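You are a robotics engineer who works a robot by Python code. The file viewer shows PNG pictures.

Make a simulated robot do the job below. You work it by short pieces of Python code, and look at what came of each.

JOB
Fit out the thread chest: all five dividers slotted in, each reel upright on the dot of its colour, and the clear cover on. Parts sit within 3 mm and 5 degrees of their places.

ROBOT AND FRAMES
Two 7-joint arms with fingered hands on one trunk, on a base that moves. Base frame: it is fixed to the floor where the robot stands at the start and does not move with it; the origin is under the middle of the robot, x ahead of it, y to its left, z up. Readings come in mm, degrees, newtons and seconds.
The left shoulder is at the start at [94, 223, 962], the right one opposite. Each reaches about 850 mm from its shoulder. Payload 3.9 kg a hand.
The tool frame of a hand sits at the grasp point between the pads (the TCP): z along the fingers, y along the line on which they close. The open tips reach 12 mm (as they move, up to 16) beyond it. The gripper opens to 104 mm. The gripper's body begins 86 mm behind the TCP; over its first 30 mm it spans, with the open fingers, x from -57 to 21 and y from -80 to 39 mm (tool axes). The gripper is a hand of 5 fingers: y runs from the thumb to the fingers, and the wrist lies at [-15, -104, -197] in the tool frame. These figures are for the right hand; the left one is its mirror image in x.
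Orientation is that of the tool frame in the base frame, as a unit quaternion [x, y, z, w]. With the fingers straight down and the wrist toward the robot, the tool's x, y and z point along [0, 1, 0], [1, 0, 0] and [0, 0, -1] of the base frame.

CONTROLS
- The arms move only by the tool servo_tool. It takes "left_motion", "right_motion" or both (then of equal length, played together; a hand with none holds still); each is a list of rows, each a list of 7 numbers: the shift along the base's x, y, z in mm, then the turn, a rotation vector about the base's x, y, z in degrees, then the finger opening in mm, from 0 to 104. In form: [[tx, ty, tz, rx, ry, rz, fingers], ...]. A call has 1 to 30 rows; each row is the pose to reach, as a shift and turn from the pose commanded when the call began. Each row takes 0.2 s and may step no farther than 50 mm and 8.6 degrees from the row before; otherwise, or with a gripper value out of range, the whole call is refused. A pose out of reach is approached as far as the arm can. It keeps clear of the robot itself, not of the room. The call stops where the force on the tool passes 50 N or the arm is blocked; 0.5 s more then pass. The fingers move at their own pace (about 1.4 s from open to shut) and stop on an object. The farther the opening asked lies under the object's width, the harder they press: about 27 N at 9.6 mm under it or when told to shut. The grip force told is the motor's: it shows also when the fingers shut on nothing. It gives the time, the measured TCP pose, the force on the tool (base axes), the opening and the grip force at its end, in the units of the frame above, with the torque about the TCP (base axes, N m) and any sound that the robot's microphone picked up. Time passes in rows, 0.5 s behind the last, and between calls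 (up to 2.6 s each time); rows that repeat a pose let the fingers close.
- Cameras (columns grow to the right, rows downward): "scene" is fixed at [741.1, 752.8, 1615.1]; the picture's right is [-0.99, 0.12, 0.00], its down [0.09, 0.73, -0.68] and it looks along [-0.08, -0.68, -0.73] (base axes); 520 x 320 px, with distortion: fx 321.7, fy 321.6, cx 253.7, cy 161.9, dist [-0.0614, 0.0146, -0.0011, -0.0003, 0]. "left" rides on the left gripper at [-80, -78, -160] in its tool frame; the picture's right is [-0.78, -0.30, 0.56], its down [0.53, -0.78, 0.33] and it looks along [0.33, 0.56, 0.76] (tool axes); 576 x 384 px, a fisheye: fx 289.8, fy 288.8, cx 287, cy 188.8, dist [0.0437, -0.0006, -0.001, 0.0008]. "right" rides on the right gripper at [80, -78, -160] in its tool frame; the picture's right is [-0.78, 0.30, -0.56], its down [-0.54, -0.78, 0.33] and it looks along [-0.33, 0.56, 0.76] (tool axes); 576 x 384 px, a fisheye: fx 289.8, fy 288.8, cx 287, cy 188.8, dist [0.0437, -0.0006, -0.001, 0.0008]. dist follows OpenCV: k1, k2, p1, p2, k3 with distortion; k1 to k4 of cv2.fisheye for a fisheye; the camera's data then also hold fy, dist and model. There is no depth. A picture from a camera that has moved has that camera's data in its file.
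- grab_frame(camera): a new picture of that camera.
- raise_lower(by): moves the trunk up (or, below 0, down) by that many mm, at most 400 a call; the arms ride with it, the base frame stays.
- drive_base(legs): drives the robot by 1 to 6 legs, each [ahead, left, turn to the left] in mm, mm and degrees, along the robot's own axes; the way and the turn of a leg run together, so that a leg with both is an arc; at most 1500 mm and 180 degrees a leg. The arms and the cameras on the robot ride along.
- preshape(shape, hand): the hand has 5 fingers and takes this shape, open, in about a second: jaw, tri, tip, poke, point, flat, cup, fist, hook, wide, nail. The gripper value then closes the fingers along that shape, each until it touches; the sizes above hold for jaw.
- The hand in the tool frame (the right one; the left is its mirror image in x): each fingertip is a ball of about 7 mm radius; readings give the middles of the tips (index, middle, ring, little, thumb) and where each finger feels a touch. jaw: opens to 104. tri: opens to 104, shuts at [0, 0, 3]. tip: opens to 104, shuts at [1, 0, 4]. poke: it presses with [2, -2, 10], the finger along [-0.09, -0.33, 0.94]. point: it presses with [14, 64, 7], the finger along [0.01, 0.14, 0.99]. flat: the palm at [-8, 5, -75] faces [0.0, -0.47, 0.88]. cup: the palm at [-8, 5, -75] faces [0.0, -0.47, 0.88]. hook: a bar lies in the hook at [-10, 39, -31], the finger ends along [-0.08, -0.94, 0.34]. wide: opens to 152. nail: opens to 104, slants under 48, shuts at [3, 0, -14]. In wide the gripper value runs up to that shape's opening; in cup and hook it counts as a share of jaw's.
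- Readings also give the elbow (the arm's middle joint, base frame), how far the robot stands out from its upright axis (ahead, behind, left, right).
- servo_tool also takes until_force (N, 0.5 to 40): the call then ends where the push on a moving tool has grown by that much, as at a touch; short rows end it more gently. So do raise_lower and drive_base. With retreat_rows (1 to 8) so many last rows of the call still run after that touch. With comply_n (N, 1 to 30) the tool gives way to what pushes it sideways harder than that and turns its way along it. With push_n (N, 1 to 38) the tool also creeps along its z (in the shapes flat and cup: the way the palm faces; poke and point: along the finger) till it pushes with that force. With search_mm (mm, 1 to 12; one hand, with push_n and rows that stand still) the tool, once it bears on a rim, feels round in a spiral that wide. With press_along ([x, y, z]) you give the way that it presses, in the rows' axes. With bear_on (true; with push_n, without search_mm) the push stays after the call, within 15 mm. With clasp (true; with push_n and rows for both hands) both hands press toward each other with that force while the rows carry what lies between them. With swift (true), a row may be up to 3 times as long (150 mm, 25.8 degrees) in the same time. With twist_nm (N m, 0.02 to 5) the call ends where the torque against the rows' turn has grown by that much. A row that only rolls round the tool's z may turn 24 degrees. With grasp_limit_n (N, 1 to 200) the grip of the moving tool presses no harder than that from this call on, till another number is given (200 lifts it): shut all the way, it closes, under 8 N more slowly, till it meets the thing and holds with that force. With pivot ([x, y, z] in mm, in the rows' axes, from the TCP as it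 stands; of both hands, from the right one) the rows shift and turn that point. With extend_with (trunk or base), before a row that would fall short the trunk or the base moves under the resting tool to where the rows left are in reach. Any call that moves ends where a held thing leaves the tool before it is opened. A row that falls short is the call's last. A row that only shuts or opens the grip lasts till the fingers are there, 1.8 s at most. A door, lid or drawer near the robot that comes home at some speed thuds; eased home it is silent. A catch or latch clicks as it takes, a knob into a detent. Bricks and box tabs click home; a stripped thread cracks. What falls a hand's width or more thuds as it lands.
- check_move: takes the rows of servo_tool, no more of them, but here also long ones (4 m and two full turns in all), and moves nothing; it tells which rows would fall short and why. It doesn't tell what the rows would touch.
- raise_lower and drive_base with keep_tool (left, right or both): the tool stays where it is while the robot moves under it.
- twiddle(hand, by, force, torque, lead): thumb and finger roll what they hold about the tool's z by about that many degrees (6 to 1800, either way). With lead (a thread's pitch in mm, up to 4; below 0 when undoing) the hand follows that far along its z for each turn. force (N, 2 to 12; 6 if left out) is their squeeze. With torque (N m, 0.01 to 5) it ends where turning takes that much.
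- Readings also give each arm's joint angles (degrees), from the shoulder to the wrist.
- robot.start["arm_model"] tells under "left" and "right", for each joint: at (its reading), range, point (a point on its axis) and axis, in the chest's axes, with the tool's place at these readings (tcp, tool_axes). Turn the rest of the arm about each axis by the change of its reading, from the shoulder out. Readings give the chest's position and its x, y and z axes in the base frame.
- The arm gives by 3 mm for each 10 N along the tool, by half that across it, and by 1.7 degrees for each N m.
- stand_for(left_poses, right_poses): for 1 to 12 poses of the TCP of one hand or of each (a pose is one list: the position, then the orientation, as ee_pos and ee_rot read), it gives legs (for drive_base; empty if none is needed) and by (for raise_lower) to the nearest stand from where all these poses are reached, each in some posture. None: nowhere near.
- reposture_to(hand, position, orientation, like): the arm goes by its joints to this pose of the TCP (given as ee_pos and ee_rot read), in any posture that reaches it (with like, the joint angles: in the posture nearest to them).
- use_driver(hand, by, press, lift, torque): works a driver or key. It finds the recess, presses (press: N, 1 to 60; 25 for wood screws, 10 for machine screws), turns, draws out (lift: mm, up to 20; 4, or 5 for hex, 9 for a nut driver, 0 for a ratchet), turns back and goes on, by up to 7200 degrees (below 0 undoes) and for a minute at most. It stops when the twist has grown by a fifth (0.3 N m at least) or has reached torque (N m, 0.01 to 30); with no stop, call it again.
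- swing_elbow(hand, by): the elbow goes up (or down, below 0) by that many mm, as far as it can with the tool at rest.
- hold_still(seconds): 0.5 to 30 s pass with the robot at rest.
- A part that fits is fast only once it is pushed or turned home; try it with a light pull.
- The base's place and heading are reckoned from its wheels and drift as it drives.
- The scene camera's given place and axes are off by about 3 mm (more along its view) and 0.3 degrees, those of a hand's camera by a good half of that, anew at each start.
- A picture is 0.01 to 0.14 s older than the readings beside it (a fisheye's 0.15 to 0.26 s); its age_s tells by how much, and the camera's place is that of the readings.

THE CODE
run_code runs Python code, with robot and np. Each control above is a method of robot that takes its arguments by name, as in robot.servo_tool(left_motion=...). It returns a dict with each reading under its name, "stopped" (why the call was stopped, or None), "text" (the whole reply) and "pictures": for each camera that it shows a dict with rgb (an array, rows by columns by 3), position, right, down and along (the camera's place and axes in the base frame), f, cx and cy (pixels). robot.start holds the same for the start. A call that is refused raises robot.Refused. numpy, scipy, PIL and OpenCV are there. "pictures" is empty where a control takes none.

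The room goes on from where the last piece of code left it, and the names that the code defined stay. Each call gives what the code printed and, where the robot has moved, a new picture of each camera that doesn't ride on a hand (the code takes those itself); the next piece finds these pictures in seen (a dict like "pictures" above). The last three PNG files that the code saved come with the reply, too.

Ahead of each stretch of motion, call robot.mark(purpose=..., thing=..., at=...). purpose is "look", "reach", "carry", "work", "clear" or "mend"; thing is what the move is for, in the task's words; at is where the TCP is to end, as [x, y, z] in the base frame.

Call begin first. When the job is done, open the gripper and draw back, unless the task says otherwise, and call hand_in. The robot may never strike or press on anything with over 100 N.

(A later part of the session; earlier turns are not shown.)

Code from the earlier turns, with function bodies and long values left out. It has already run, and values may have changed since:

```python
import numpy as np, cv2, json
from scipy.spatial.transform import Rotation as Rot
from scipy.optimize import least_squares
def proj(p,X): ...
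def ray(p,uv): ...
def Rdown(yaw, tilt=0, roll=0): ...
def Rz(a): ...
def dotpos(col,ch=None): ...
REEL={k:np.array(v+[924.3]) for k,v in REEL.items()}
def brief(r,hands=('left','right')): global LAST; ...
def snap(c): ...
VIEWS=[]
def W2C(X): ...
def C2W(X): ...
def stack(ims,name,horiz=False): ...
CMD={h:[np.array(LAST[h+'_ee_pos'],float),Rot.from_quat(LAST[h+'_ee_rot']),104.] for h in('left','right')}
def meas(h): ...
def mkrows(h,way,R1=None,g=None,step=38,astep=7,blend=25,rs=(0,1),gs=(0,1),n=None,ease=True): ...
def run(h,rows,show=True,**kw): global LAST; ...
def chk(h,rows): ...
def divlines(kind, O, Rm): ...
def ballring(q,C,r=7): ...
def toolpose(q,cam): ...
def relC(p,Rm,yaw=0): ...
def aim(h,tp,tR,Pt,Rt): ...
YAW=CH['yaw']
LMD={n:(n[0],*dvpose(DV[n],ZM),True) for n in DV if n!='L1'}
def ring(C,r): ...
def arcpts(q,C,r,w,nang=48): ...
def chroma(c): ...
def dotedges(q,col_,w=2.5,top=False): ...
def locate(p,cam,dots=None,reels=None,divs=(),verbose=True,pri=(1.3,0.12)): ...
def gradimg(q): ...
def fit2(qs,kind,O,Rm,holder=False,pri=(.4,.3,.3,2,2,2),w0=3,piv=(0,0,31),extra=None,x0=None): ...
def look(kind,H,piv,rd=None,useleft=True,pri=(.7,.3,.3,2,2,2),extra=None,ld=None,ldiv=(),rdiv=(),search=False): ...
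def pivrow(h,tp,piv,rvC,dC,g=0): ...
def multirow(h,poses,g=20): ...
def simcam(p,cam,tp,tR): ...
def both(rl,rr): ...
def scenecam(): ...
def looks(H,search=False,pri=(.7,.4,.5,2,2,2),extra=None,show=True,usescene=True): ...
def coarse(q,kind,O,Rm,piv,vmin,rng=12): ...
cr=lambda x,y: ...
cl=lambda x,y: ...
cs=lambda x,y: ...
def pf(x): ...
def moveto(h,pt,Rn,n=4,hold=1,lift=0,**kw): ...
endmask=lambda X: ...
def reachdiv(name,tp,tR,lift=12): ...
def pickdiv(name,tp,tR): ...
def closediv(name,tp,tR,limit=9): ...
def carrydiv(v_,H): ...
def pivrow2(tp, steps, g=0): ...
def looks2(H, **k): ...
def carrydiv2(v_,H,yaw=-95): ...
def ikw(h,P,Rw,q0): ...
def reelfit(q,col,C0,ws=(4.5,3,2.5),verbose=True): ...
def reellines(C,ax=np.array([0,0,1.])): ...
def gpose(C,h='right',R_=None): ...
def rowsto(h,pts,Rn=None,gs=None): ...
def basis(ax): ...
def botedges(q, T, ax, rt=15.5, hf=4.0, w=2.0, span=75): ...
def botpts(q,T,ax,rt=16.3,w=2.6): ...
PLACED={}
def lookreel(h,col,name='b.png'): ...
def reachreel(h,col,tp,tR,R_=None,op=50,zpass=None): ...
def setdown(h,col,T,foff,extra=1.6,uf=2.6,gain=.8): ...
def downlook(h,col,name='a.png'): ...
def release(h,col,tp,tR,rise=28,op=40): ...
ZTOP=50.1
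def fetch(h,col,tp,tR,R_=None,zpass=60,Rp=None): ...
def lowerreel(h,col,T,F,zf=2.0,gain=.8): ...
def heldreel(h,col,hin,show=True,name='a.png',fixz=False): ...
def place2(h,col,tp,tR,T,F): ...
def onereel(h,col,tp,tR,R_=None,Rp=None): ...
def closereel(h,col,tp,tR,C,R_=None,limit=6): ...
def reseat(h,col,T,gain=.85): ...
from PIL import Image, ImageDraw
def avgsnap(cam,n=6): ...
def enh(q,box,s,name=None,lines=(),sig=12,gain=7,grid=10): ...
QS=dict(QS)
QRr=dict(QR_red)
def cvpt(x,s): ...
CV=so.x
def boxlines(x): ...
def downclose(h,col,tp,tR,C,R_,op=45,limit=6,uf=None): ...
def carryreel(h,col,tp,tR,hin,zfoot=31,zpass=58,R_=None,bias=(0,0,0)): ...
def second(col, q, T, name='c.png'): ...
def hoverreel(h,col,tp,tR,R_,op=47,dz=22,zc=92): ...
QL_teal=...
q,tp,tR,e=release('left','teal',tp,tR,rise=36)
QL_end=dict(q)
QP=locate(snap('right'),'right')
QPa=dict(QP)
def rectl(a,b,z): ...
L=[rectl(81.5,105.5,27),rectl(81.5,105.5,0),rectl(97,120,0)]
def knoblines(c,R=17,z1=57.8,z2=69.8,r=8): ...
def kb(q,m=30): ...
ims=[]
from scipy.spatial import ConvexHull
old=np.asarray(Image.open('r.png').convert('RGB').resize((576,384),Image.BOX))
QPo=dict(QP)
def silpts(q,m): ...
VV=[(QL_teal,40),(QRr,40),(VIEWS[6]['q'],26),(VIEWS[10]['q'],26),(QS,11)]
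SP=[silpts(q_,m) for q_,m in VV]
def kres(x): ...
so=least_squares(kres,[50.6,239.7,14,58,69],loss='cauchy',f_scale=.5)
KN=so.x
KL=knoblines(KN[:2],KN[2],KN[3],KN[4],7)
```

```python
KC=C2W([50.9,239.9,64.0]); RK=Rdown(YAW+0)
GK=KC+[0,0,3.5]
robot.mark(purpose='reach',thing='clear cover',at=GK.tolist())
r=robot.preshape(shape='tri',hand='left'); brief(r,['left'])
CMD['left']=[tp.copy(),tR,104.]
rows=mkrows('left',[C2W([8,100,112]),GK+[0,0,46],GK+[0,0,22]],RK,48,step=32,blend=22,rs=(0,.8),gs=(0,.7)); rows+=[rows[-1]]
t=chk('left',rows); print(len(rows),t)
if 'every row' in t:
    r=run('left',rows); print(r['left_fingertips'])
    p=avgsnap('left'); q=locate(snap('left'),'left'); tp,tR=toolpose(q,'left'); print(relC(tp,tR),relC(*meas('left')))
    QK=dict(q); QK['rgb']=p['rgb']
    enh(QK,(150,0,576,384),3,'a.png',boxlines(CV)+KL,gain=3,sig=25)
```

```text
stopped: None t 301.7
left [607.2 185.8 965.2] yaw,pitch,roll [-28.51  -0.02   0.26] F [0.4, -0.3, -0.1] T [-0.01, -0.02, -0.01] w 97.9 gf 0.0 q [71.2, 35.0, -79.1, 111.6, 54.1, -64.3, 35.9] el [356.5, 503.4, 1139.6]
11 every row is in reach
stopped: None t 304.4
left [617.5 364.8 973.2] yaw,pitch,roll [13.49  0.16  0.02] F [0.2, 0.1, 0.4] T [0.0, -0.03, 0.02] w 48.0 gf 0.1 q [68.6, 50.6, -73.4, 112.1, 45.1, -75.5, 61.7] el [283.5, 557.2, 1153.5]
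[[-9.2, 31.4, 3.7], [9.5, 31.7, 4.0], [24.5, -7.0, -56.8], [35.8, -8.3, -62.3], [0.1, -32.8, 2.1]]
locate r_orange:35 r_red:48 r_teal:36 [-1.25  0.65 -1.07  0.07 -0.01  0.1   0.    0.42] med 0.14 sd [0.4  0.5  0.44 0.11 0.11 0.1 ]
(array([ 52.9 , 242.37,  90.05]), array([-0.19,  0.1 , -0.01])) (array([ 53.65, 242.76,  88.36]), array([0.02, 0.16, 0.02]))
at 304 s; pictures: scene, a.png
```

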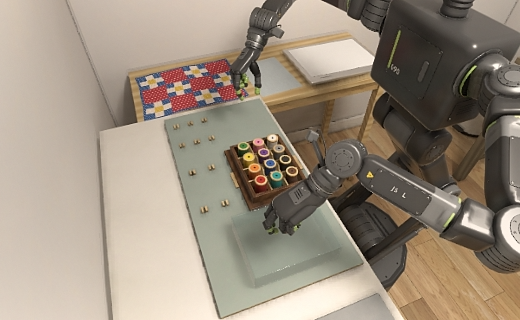

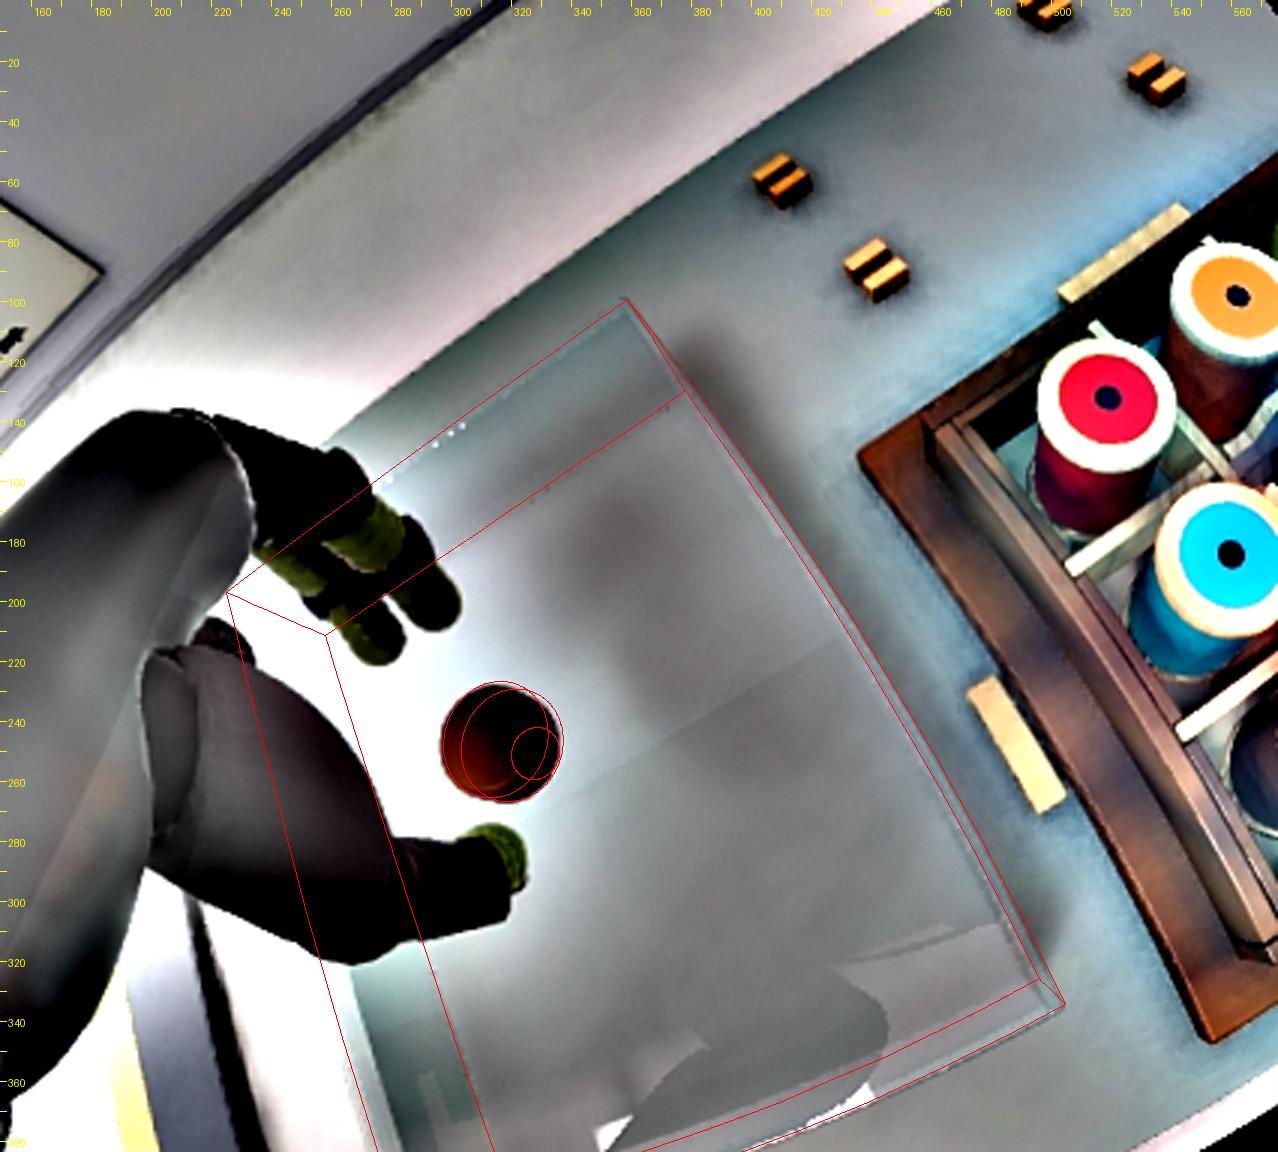

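```python
pt,Rn=aim('left',tp,tR,GK,RK); p0=CMD['left'][0]; d=(pt-p0)*[.85,.85,0]; d[2]=GK[2]-(meas('left')[0][2]+tp[2])/2+0.3; pt=p0+d; print(d)
rows=mkrows('left',[np.r_[pt[:2],p0[2]-8],pt],Rn,38,step=9,blend=5,rs=(0,.5),gs=(0,.8)); rows+=[rows[-1]]
r=run('left',rows); print(r.get('left_touch'),r['left_fingertips'])
p=avgsnap('left',4); q=locate(snap('left'),'left'); tp,tR=toolpose(q,'left'); print(relC(tp,tR),relC(*meas('left')))
QK2=dict(q); QK2['rgb']=p['rgb']
QP=locate(snap('right'),'right'); 
ft=np.array(r['left_fingertips']); B=[ballring(QP,tp+tR.apply(f)) for f in ft[[0,1,4]]]
enh(QK2,(240,170,360,300),8,'a.png',KL,gain=1.5,sig=60); enh(QP,kb(QP,26),16,'b.png',KL+B,gain=1.5,sig=60)
```

```text
[ -1.17  -2.44 -21.41]
stopped: None t 305.6
left [615.9 361.5 951.5] yaw,pitch,roll [13.49  0.25 -0.05] F [0.3, 1.0, -0.1] T [0.0, 0.01, 0.03] w 38.8 gf 0.0 q [67.6, 50.3, -76.1, 111.5, 42.7, -73.2, 63.6] el [282.0, 555.5, 1146.9]
None [[-8.2, 26.0, 5.0], [8.5, 26.3, 4.4], [24.5, -7.0, -56.8], [35.8, -8.3, -62.3], [0.1, -26.8, 2.7]]
locate r_orange:33 r_red:48 r_teal:33 [-1.03  0.96 -2.46  0.06  0.02  0.05  0.    0.43] med 0.14 sd [0.38 0.4  0.43 0.1  0.11 0.09]
(array([ 51.29, 239.12,  69.19]), array([-0.21,  0.07, -0.09])) (array([ 51.33, 239.92,  66.66]), array([-0.05,  0.25,  0.02]))
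locate r_green:48 r_white:48 r_pink:48 r_yellow:48 r_purple:48 r_orange:48 r_blue:48 r_black:48 r_red:48 r_brown:48 r_grey:48 r_teal:48 [-2.39  0.27 -0.8  -0.15  0.1   0.01  0.    0.16] med 0.44 sd [0.22 0.23 0.26 0.04 0.05 0.02]
at 306 s; pictures: scene, a.png, b.png
```

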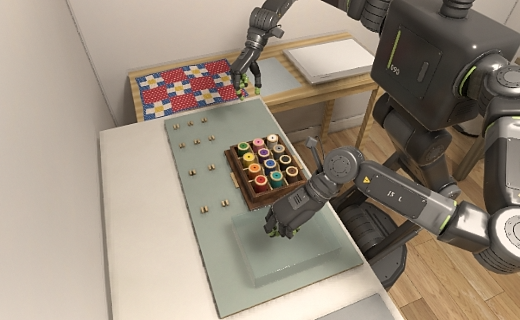

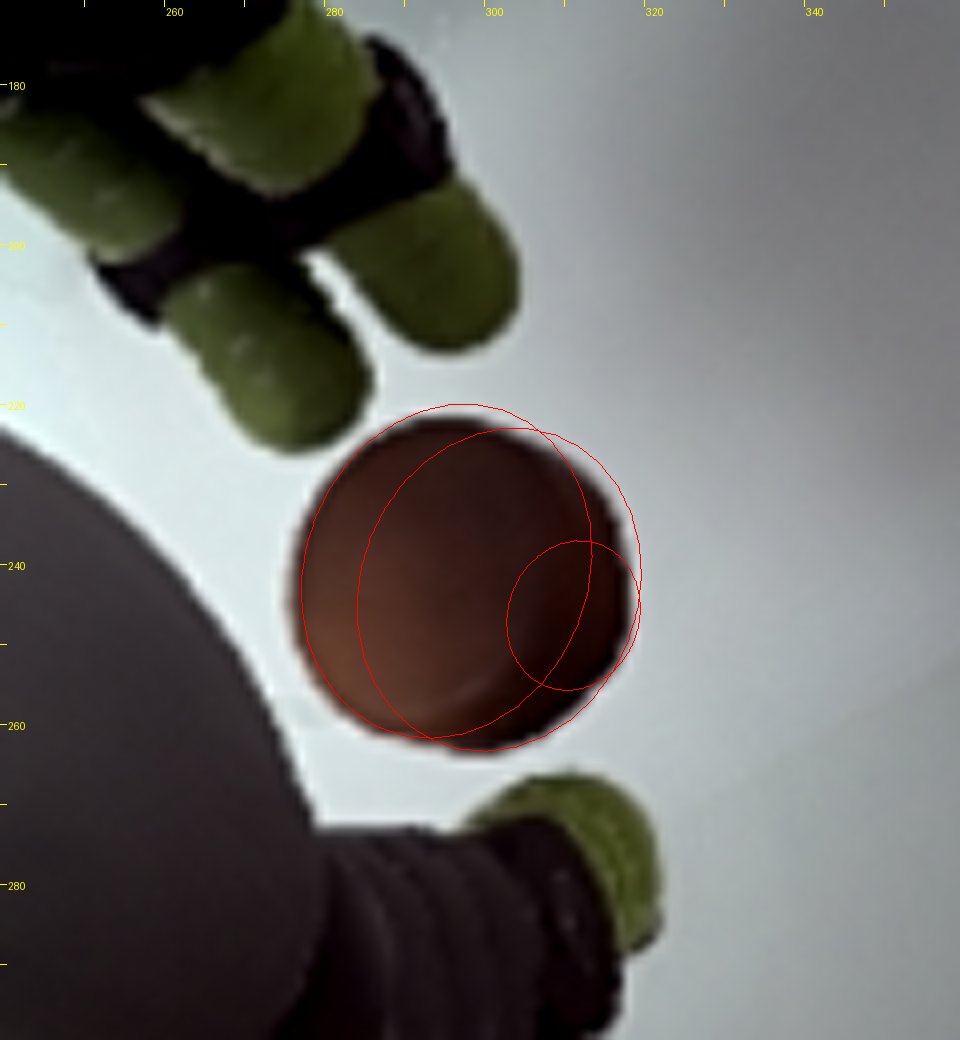

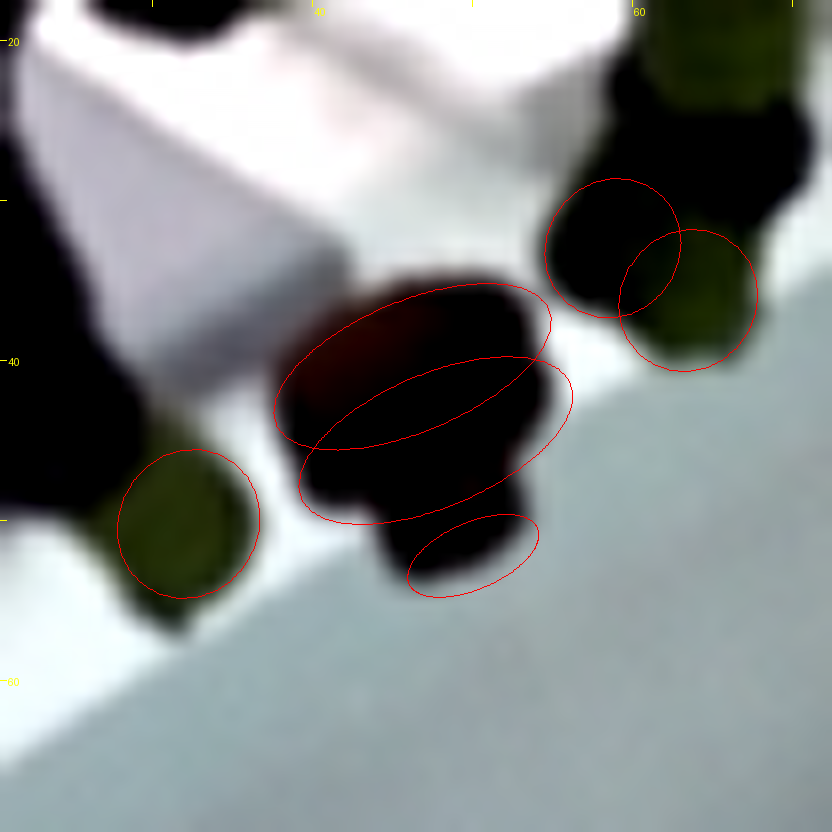

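```python
r=run('left',[[0,0,0,0,0,0,0]],grasp_limit_n=12); print(r.get('left_touch'),r['left_fingertips'])
p=avgsnap('left',4); q=locate(snap('left'),'left'); tp,tR=toolpose(q,'left'); print(relC(tp,tR),relC(*meas('left')))
QK3=dict(q); QK3['rgb']=p['rgb']; tpK,tRK=tp.copy(),tR
enh(QK3,(200,60,576,384),3,'a.png',boxlines(CV)+KL,gain=3,sig=25)
tch=r.get('left_touch')
if tch and all(tch[i] is not None for i in(0,1,4)) and r['left_gripper_width']>18:
    robot.mark(purpose='carry',thing='clear cover',at=C2W([0,0,80]).tolist())
    rows=[[0,0,z,0,0,0,0] for z in(2,7,16,28,38,42,42,42)]
    r=run('left',rows); print(r.get('left_touch'),r['left_fingertips']); print(r['text'][:700])
    p=avgsnap('left',4); q=locate(snap('left'),'left'); tp,tR=toolpose(q,'left'); print(relC(tp,tR),relC(*meas('left')))
    QK4=dict(q); QK4['rgb']=p['rgb']
    mv=lambda P: tp+tR.apply(tRK.inv().apply(np.array(P)-tpK))
    enh(QK4,(200,60,576,384),3,'b.png',[mv(L) for L in boxlines(CV)+KL],gain=3,sig=25)
```

```text
stopped: None t 307.7
left [616.  361.8 951.6] yaw,pitch,roll [13.49  0.09 -0.07] F [-0.4, -0.3, -0.1] T [-0.01, 0.0, -0.05] w 21.4 gf 12.1 q [67.6, 50.3, -76.1, 111.5, 42.7, -73.1, 63.5] el [282.0, 555.5, 1146.9]
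[[-7.1, 12.7, 4.1], [7.2, 13.6, 3.5], None, None, [-0.5, -13.3, 3.0]] [[-8.2, 16.2, 4.5], [9.1, 17.6, 2.8], [24.9, -4.8, -63.0], [35.5, -7.5, -67.7], [0.1, -17.8, 2.8]]
locate r_orange:33 r_red:48 r_teal:33 [ 0.17  1.57 -2.07  0.03  0.01  0.08  0.    0.43] med 0.16 sd [0.37 0.41 0.43 0.1  0.11 0.1 ]
(array([ 50.79, 239.06,  68.18]), array([-0.17,  0.08, -0.08])) (array([ 51.5 , 240.19,  66.76]), array([-0.07,  0.09,  0.02]))
stopped: None t 309.4
left [617.2 361.2 993. ] yaw,pitch,roll [13.49  0.25 -0.05] F [0.3, 0.4, -2.8] T [0.02, 0.0, 0.03] w 20.9 gf 11.7 q [71.4, 50.4, -73.3, 112.9, 47.6, -77.6, 61.7] el [289.8, 557.3, 1162.2]
[[-7.0, 11.2, 4.3], [6.8, 13.6, 4.4], None, None, [0.8, -13.0, 2.7]] [[-8.2, 16.2, 4.5], [9.1, 17.6, 2.8], [24.9, -4.7, -65.0], [36.2, -5.8, -69.7], [0.1, -17.8, 2.8]]
clock: 309.4
left_ee_pos: [617.2, 361.2, 993.0]
left_ee_rot: [0.619, 0.785, -0.002, -0.001]
left_wrist_force: [0.3, 0.4, -2.8]
left_mean force: [-0.34, -0.33, -3.03]
left_ft_torque: [0.02, 0.0, 0.03]
left_gripper_width: 20.9
left_grip_force: 11.7
left_shape: tri
left_fingertips: [[-8.2, 16.2, 4.5], [9.1, 17.6, 2.8], [24.9, -4.7, -65.0], [36.2, -5.8, -69.7], [0.1, -17.8, 2.8]]
left_touch: [[-7.0, 11.2, 4.3], [6.8, 13.6, 4.4], -, -, [0.8, -13.0, 2.7]]
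left_joint angles: [71.4, 50.4, -73.3, 112.9, 47.6, -77.6, 61.7]
left_elbow: [289.8, 557.3, 1162.2]
right_ee_pos: [652.3, -89.2, 1013.5]
right_ee_rot: [0.526, 0.832, 0.094, -0.149]
right_wrist_force: [0.1, -0.1, 0.1]
right_mean force: [-0.36, -0.
locate r_orange:48 r_red:48 r_teal:48 [-1.48  0.34 -1.55  0.08  0.01  0.02  0.    0.41] med 0.14 sd [0.39 0.47 0.44 0.1  0.11 0.08]
(array([ 52.09, 239.36, 109.74]), array([-0.14,  0.16, -0.09])) (array([ 52.52, 239.33, 108.16]), array([-0.05,  0.25,  0.02]))
at 309 s; pictures: scene, a.png, b.png
```

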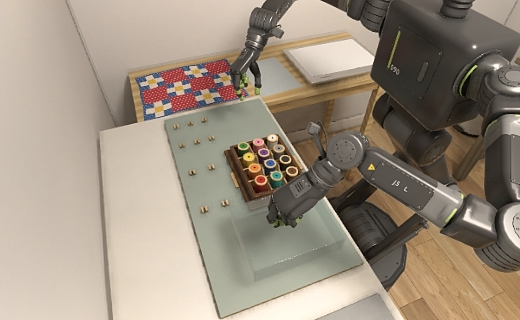

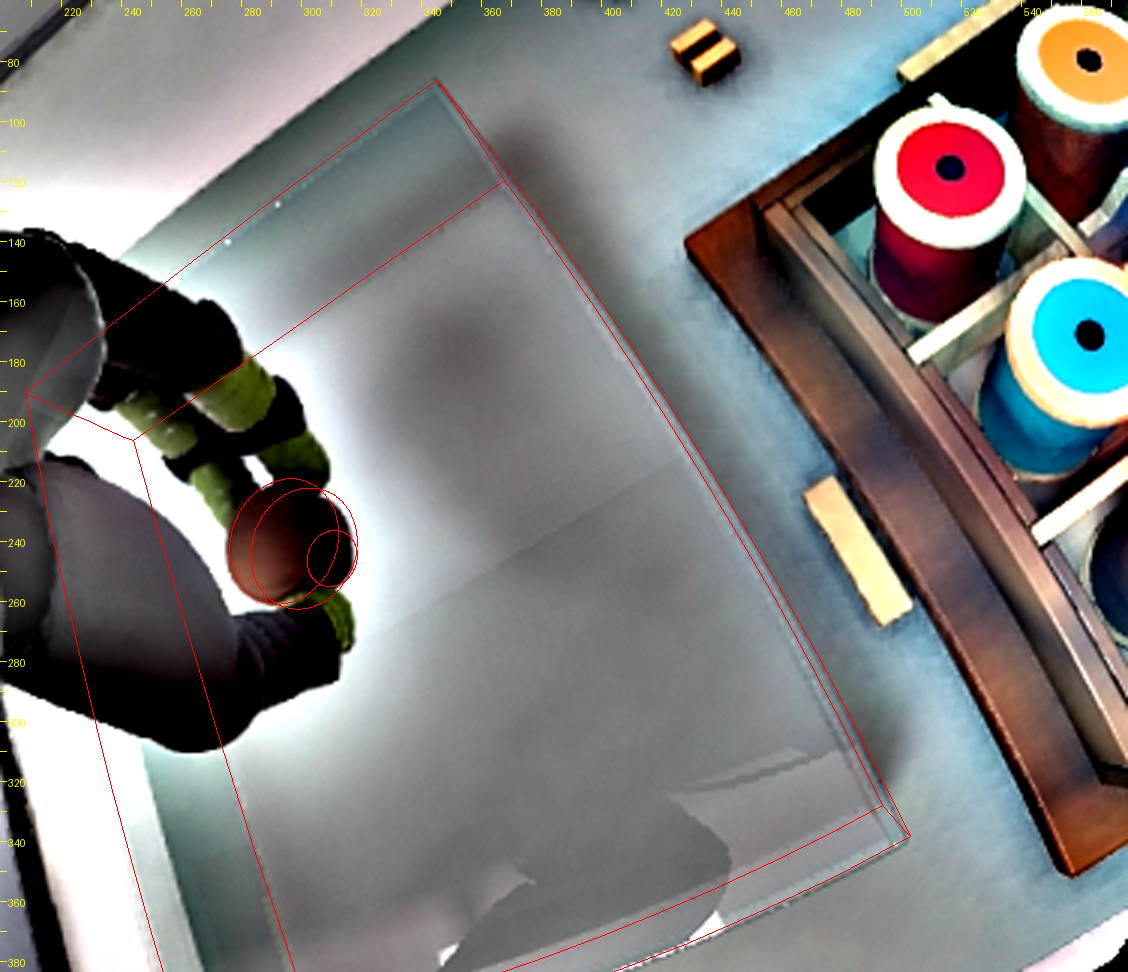

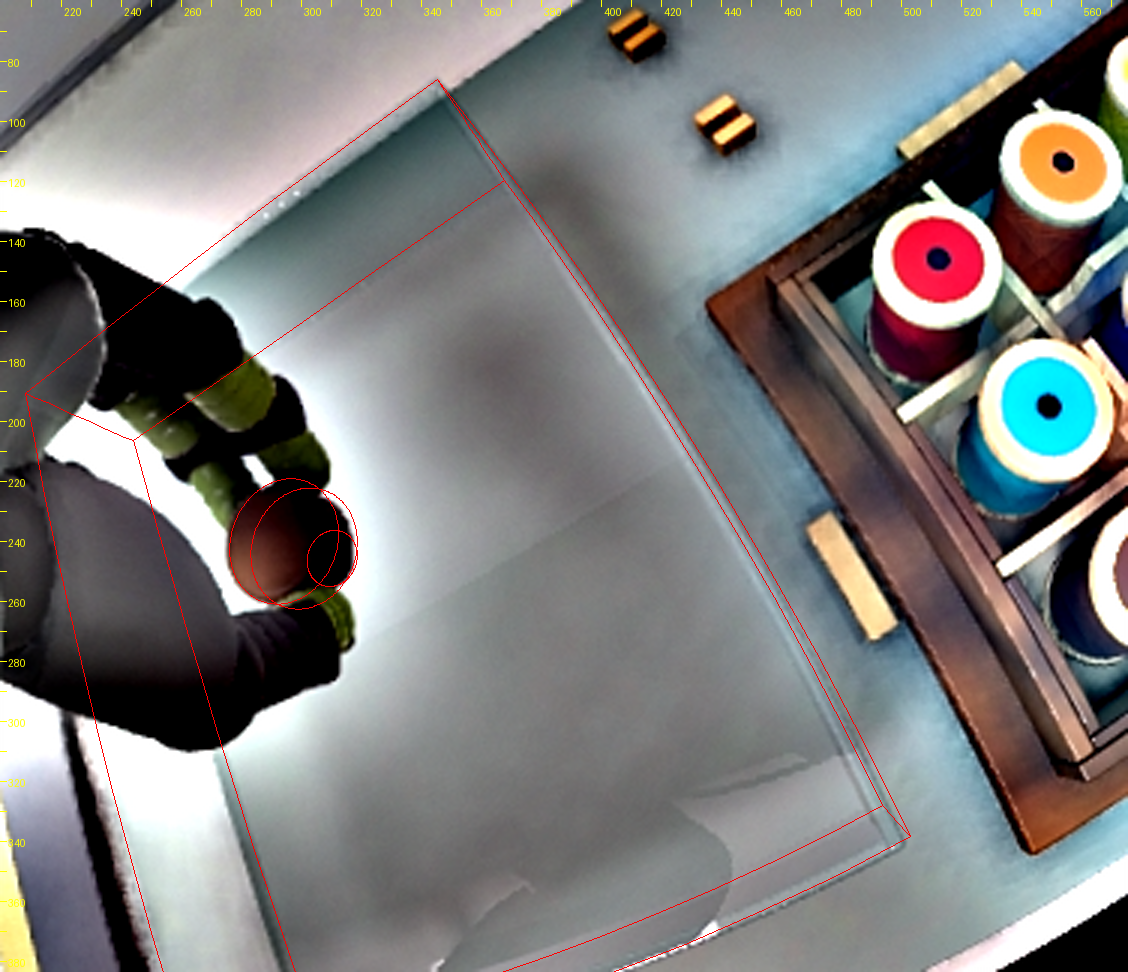

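```python
HC=(tRK.inv().apply(C2W([CV[0],CV[1],-12])-tpK), tRK.inv().as_matrix()@Rz(YAW+CV[2])); print(HC[0])
Rt=Rdown(YAW-90); Pt=C2W([0,0,44])-Rt.apply(HC[0])
pt,Rn=aim('left',tp,tR,Pt,Rt); p0=CMD['left'][0]; zp=pt[2]+26
robot.mark(purpose='carry',thing='clear cover',at=(Pt-[0,0,44]).tolist())
rows=mkrows('left',[np.r_[p0[:2],zp],np.r_[pt[:2],zp],pt],Rn,step=24,astep=6.5,blend=16,rs=(.1,.86)); rows+=[rows[-1]]*2
# clearance check along the way: lowest height of the rim while it is within 8 mm (in plan) of a reel
worst=1e9
for w in rows:
    P=tp+np.array(w[:3]); R_=Rot.from_rotvec(w[3:6],degrees=True)*tR; O=P+R_.apply(HC[0]); M=R_.as_matrix()@HC[1]
    for c in PLACED:
        l=M.T@(REEL[c]-O); dx=abs(l[0])-CV[3]; dy=abs(l[1])-CV[4]
        dist=np.hypot(max(dx,0),max(dy,0)) if max(dx,dy)>0 else -max(dx,dy)-3
        if dist<17.2+8: worst=min(worst,-l[2])
print('rim over reel tops at least',worst)
t=chk('left',rows); print(len(rows),t)
if 'every row' in t and worst>7:
    r=run('left',rows); print(r.get('left_touch'),r['left_fingertips'],r['left_mean force'])
    def cviews(n=4):
        ql=locate(snap('left'),'left'); tp,tR=toolpose(ql,'left'); print(relC(tp,tR,-90),relC(*meas('left'),-90))
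        ql=dict(ql); ql['rgb']=avgsnap('left',n)['rgb']
        qr=dict(locate(snap('right'),'right')); qr['rgb']=avgsnap('right',n)['rgb']
        qs=dict(scenecam()); qs['rgb']=avgsnap('scene',n)['rgb']
        return ql,qr,qs,tp,tR
    def cl_(O,M,t=0):
        cs=[(1,1),(1,-1),(-1,-1),(-1,1),(1,1)]; f=lambda a,b,z: O+M@np.array([a*(CV[3]-t),b*(CV[4]-t),z*(CV[5]-t)])
        return [[f(*c,z) for c in cs] for z in(0,1)]+[[f(*c,0),f(*c,1)] for c in cs[:4]]
    ql,qr,qs,tp,tR=cviews(); O=tp+tR.apply(HC[0]); M=tR.as_matrix()@HC[1]; print(W2C(O))
    enh(ql,(200,40,576,384),3,'a.png',cl_(O,M),gain=2.5,sig=25); enh(qr,(0,20,290,310),4,'b.png',cl_(O,M),gain=2.5,sig=25); enh(qs,(205,110,335,220),9,'c.png',cl_(O,M),gain=2,sig=15)
```

```text
[ 0.92 -0.04 80.17]
rim over reel tops at least 19.443075918802627
23 every row is in reach
stopped: None t 314.8
left [ 620.4  116.6 1007.2] yaw,pitch,roll [-76.33   0.25  -0.2 ] F [0.3, 0.0, -3.3] T [0.02, 0.0, 0.01] w 21.2 gf 11.9 q [75.4, 21.5, -73.3, 90.3, 91.5, -67.2, -26.4] el [408.9, 442.6, 1151.8]
[[-5.9, 12.2, 4.8], [7.6, 13.3, 3.9], None, None, [1.7, -12.9, 2.9]] [[-8.6, 16.5, 3.8], [9.1, 17.6, 2.8], [24.9, -3.4, -65.1], [36.2, -5.8, -69.7], [0.1, -17.8, 2.8]] [-0.12, 0.0, -2.73]
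locate r_white:48 r_pink:34 r_purple:40 r_blue:48 r_black:48 r_brown:48 r_grey:48 r_teal:33 [ 2.2  -3.08  0.02 -0.06 -0.04  0.17  0.    0.38] med 0.29 sd [0.42 0.41 0.12 0.08 0.09 0.06]
(array([ -4.07,  -1.39, 122.2 ]), array([ 0.16, -0.06,  0.16])) (array([ -1.33,   0.71, 122.36]), array([0.25, 0.2 , 0.2 ]))
locate r_green:44 r_white:48 r_pink:48 r_purple:34 r_blue:8 r_black:48 r_brown:48 r_grey:48 [-1.67 -1.06 -0.66 -0.36 -0.02 -0.07  0.    0.3 ] med 0.35 sd [0.25 0.48 0.29 0.09 0.05 0.03]
[-3.07 -1.11 42.03]
at 315 s; pictures: scene, a.png, b.png, c.png
```

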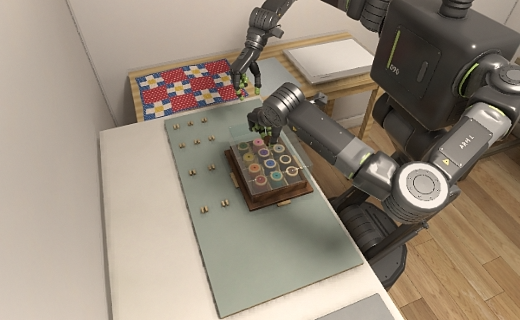

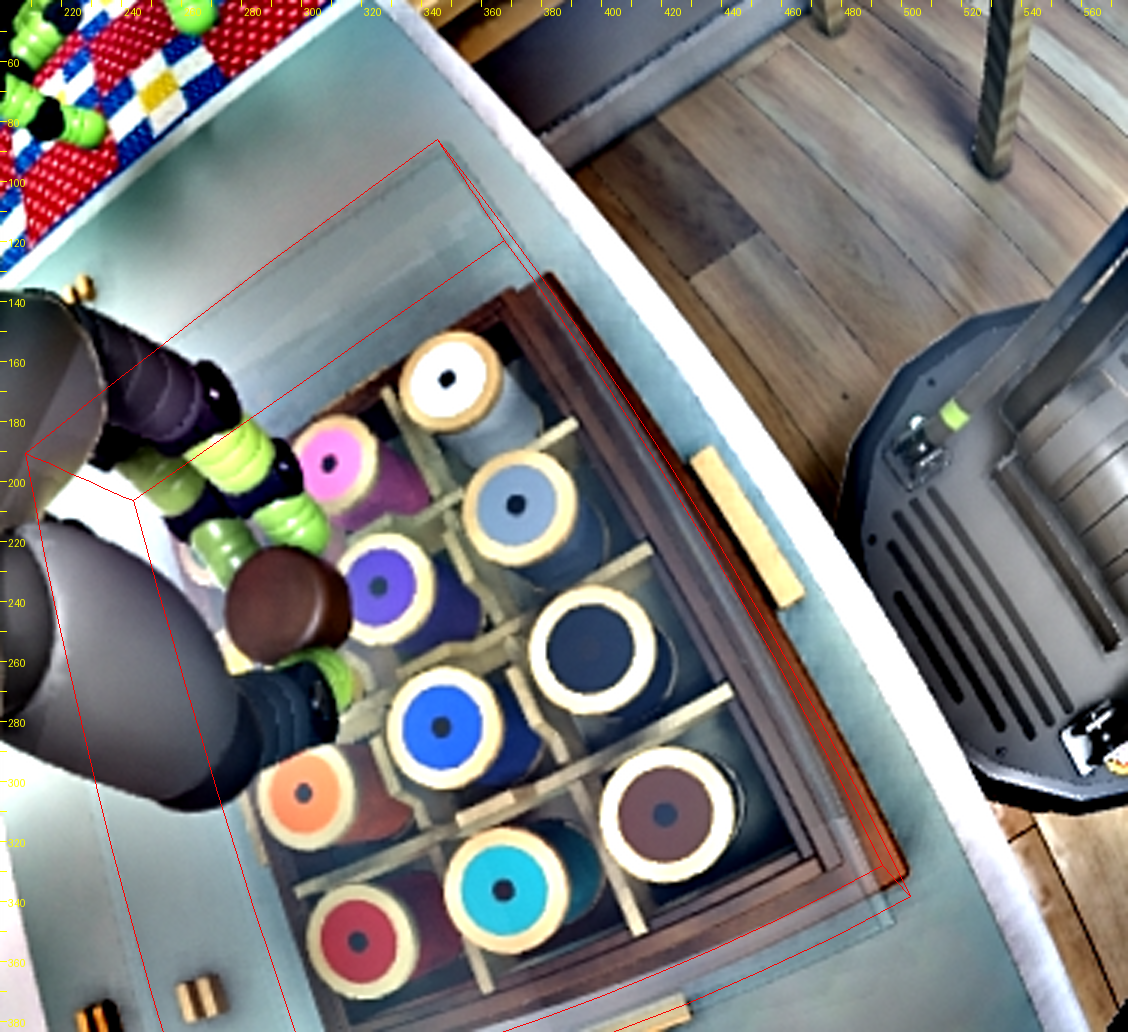

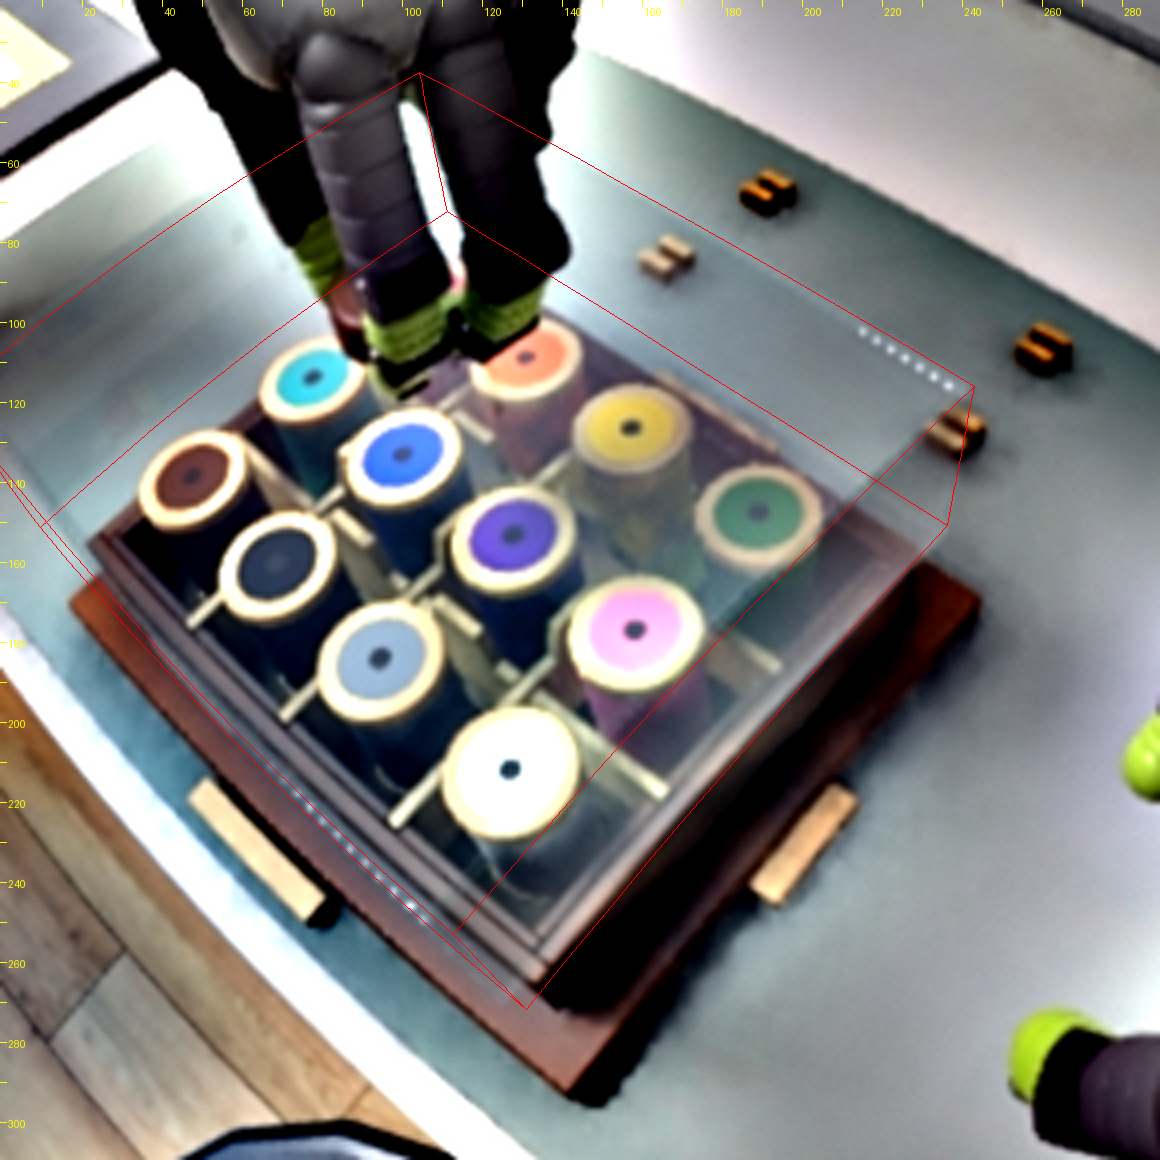

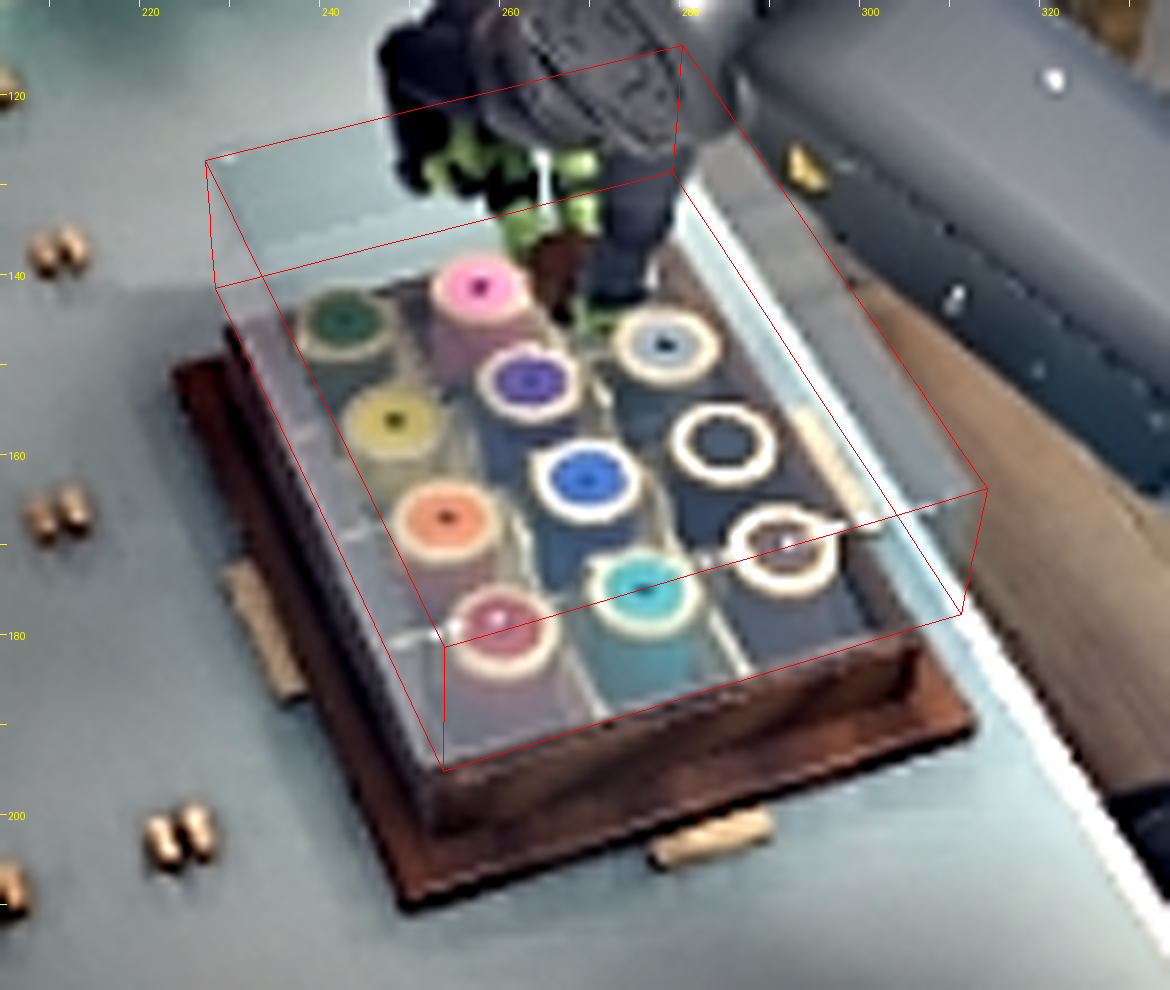

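```python
ql['rgb']=avgsnap('left',10)['rgb']; qr['rgb']=avgsnap('right',10)['rgb']; qs['rgb']=avgsnap('scene',10)['rgb']
stack([enh(ql,(325,75,395,145),9,None,gain=7,sig=8),enh(ql,(455,295,525,365),9,None,gain=6,sig=8)],'a.png',horiz=True)
stack([enh(qr,(195,95,265,175),9,None,gain=6,sig=8),enh(qr,(85,220,155,300),9,None,gain=5,sig=8)],'b.png',horiz=True)
stack([enh(qr,(0,90,70,180),8,None,gain=6,sig=8),enh(ql,(205,294,315,384),8,None,gain=6,sig=8)],'c.png',horiz=True)
```

```text
at 315 s; pictures: a.png, b.png, c.png
```

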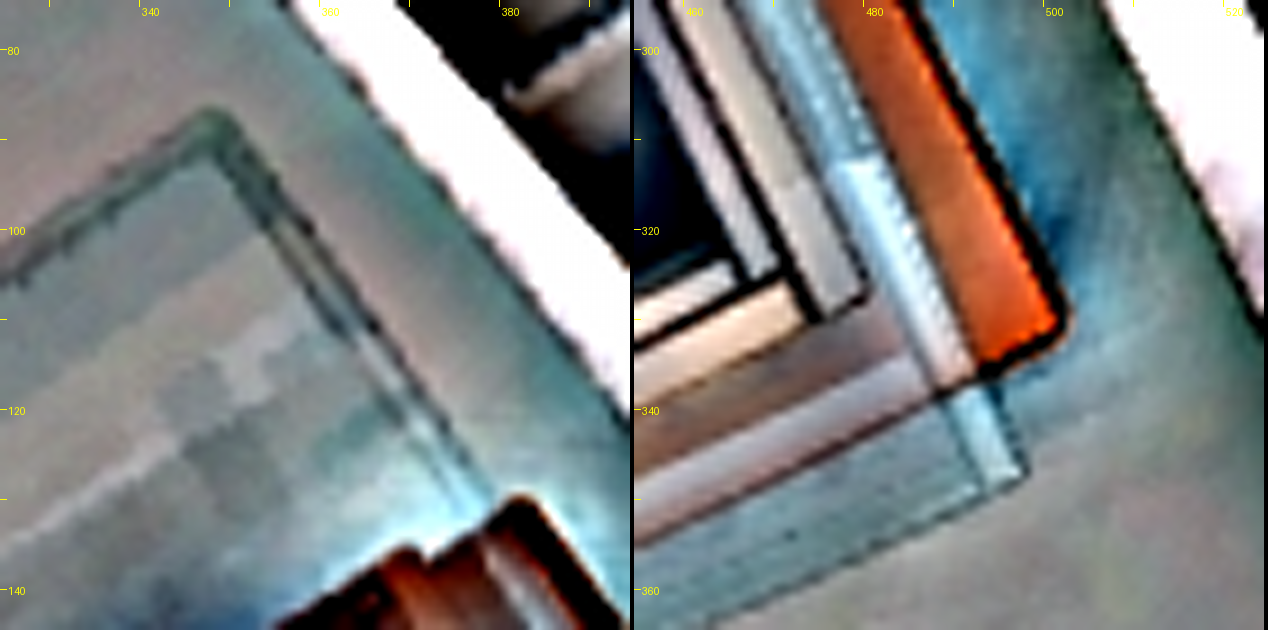

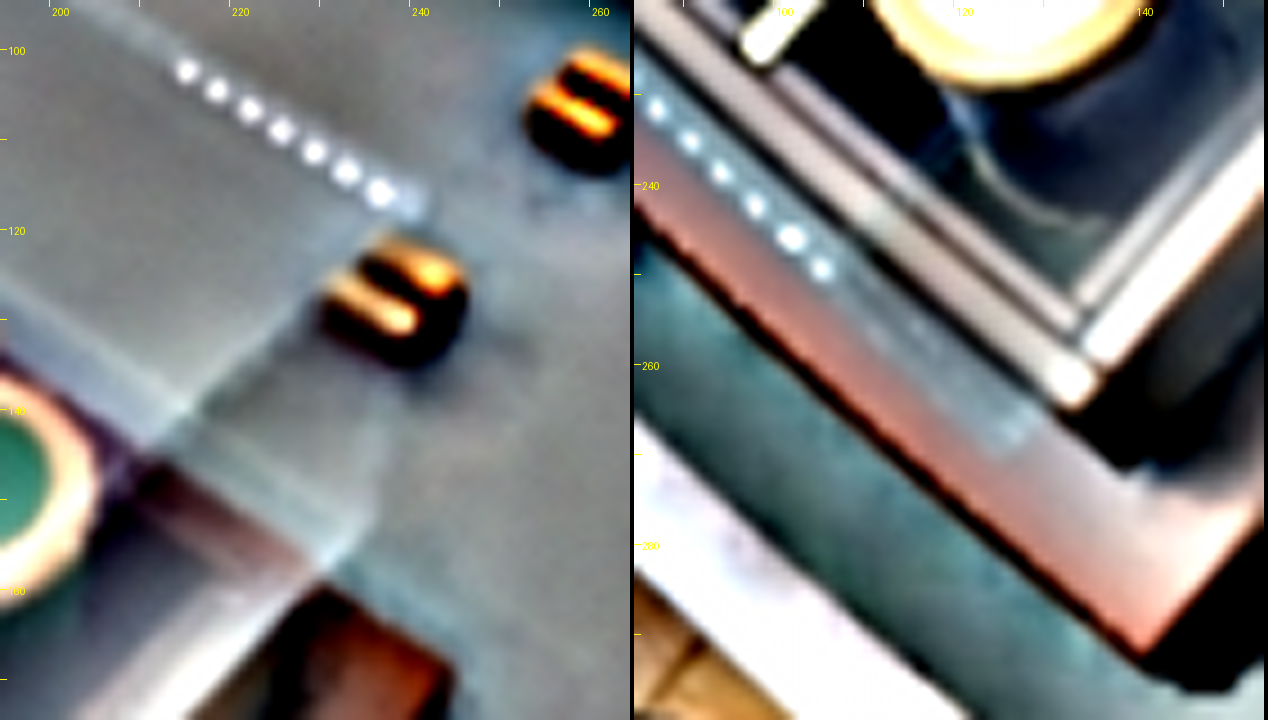

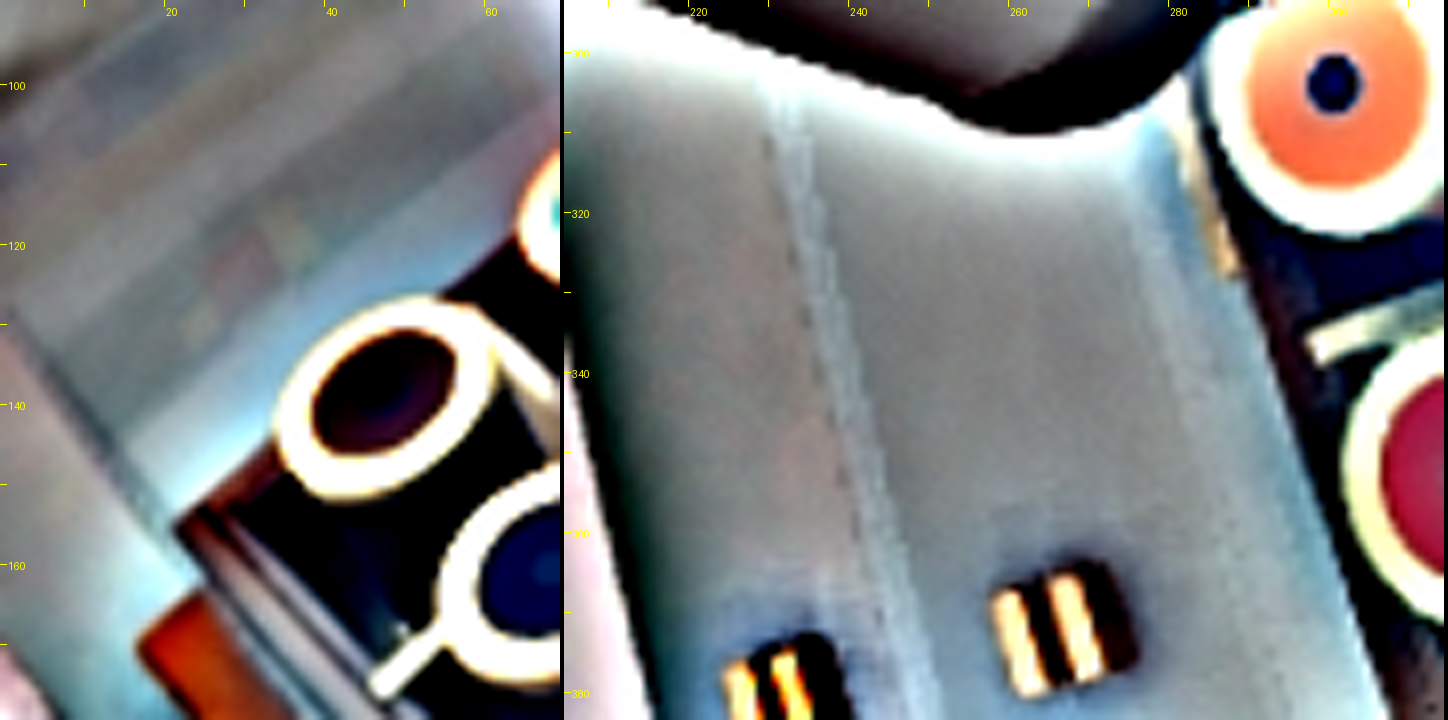

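```python
def cpose(x): return C2W(x[:3]), Rz(YAW)@Rot.from_rotvec(x[3:6],degrees=True).as_matrix()
def cpt(x,d,s,inner=False):
    O_,M_=cpose(x); t=d[3] if inner else 0
    return O_+M_@np.array([s[0]*(d[0]-t),s[1]*(d[1]-t),s[2]*(d[2]-t)])
def lineres(q_,A,B,uv):
    v=ray(q_,uv)[0]; n=np.cross(A-q_['position'],B-q_['position']); n/=np.linalg.norm(n); return np.arcsin(v@n)*q_['f']
PTS=[('l',(348.4,85.9),(-1,-1,1),.6),('l',(498.7,347.3),(-1,1,1),.6),('r',(242.05,116.7),(1,-1,1),.8),('r',(236.5,151.7),(1,-1,0),.8),('r',(126.05,270.8),(-1,-1,0),.8)]
LNS=[('l',[(324.5,103.9),(335.6,95.3)],(-1,-1,1),(1,-1,1),0),('l',[(359.3,99.8),(366.7,110.3),(375.1,123.4),(482.4,312.3),(474.6,294.5),(492.4,335.4)],(-1,-1,1),(-1,1,1),0),
     ('l',[(464.1,363.4),(478.5,356.7)],(-1,1,1),(1,1,1),0),('l',[(454.5,347.6),(484.6,333.2)],(-1,1,0),(1,1,0),1),('l',[(476.3,312.3),(487.4,337.3)],(-1,-1,0),(-1,1,0),1),
     ('l',[(230.25,311.0),(237.75,346.0),(247.1,382.9)],(1,-1,1),(1,1,1),0),
     ('r',[(231.2,158.4),(217.3,173.9)],(-1,-1,0),(1,-1,0),0),('r',[(14.75,145.1),(49.5,117.6)],(-1,1,0),(1,1,0),1)]
QQ={'l':ql,'r':qr,'s':qs}
def cres(y):
    x,d=y[:6],y[6:]; o=[(d-[86.1,110.7,57.8,2.8])/[.7,.7,.8,.7]]
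    for k,uv,s,sg in PTS: o.append((proj(QQ[k],cpt(x,d,s))[0]-uv)/sg)
    for k,uvs,s1,s2,inn in LNS: o.append([lineres(QQ[k],cpt(x,d,s1,inn),cpt(x,d,s2,inn),uv)/.6 for uv in uvs])
    return np.concatenate(o)
so=least_squares(cres,[-3,-1,42,0,0,-2,86.1,110.7,57.8,2.8],loss='soft_l1'); print(so.x.round(2),np.sqrt(np.diag(np.linalg.inv(so.jac.T@so.jac))).round(2)); print(so.fun.round(1)); YC=so.x
def clines(y):
    cs=[(1,1),(1,-1),(-1,-1),(-1,1),(1,1)]; x,d=y[:6],y[6:]
    return [[cpt(x,d,(*c,z)) for c in cs] for z in(0,1)]+[[cpt(x,d,(*c,0),True) for c in cs]]+[[cpt(x,d,(*c,0)),cpt(x,d,(*c,1))] for c in cs[:4]]
enh(ql,(200,60,540,384),4,'a.png',clines(YC),gain=4,sig=10); enh(qr,(0,20,290,310),4,'b.png',clines(YC),gain=4,sig=10); enh(qs,(205,110,335,220),9,'c.png',clines(YC),gain=3,sig=8)
```

```text
[ -1.51  -0.29  42.99   0.3   -0.22  -1.51  86.7  110.35  58.33   2.8 ] [0.33 0.3  0.73 0.26 0.39 0.11 0.5  0.27 0.76 0.37]
[ 0.9 -0.5  0.7 -0.   0.9  0.2 -0.8  0.1  2.4  0.4  0.4  0.4 -0.1  0.5 -1.4 -0.2 -0.5 -0.5  0.4  0.5 -0.3  0.9 -0.3  0.1  0.1  0.5 -0.3 -0.3 -0.1  0.6  0.3
  0.8  2.3 -0.4  0.5]
at 315 s; pictures: a.png, b.png, c.png
```

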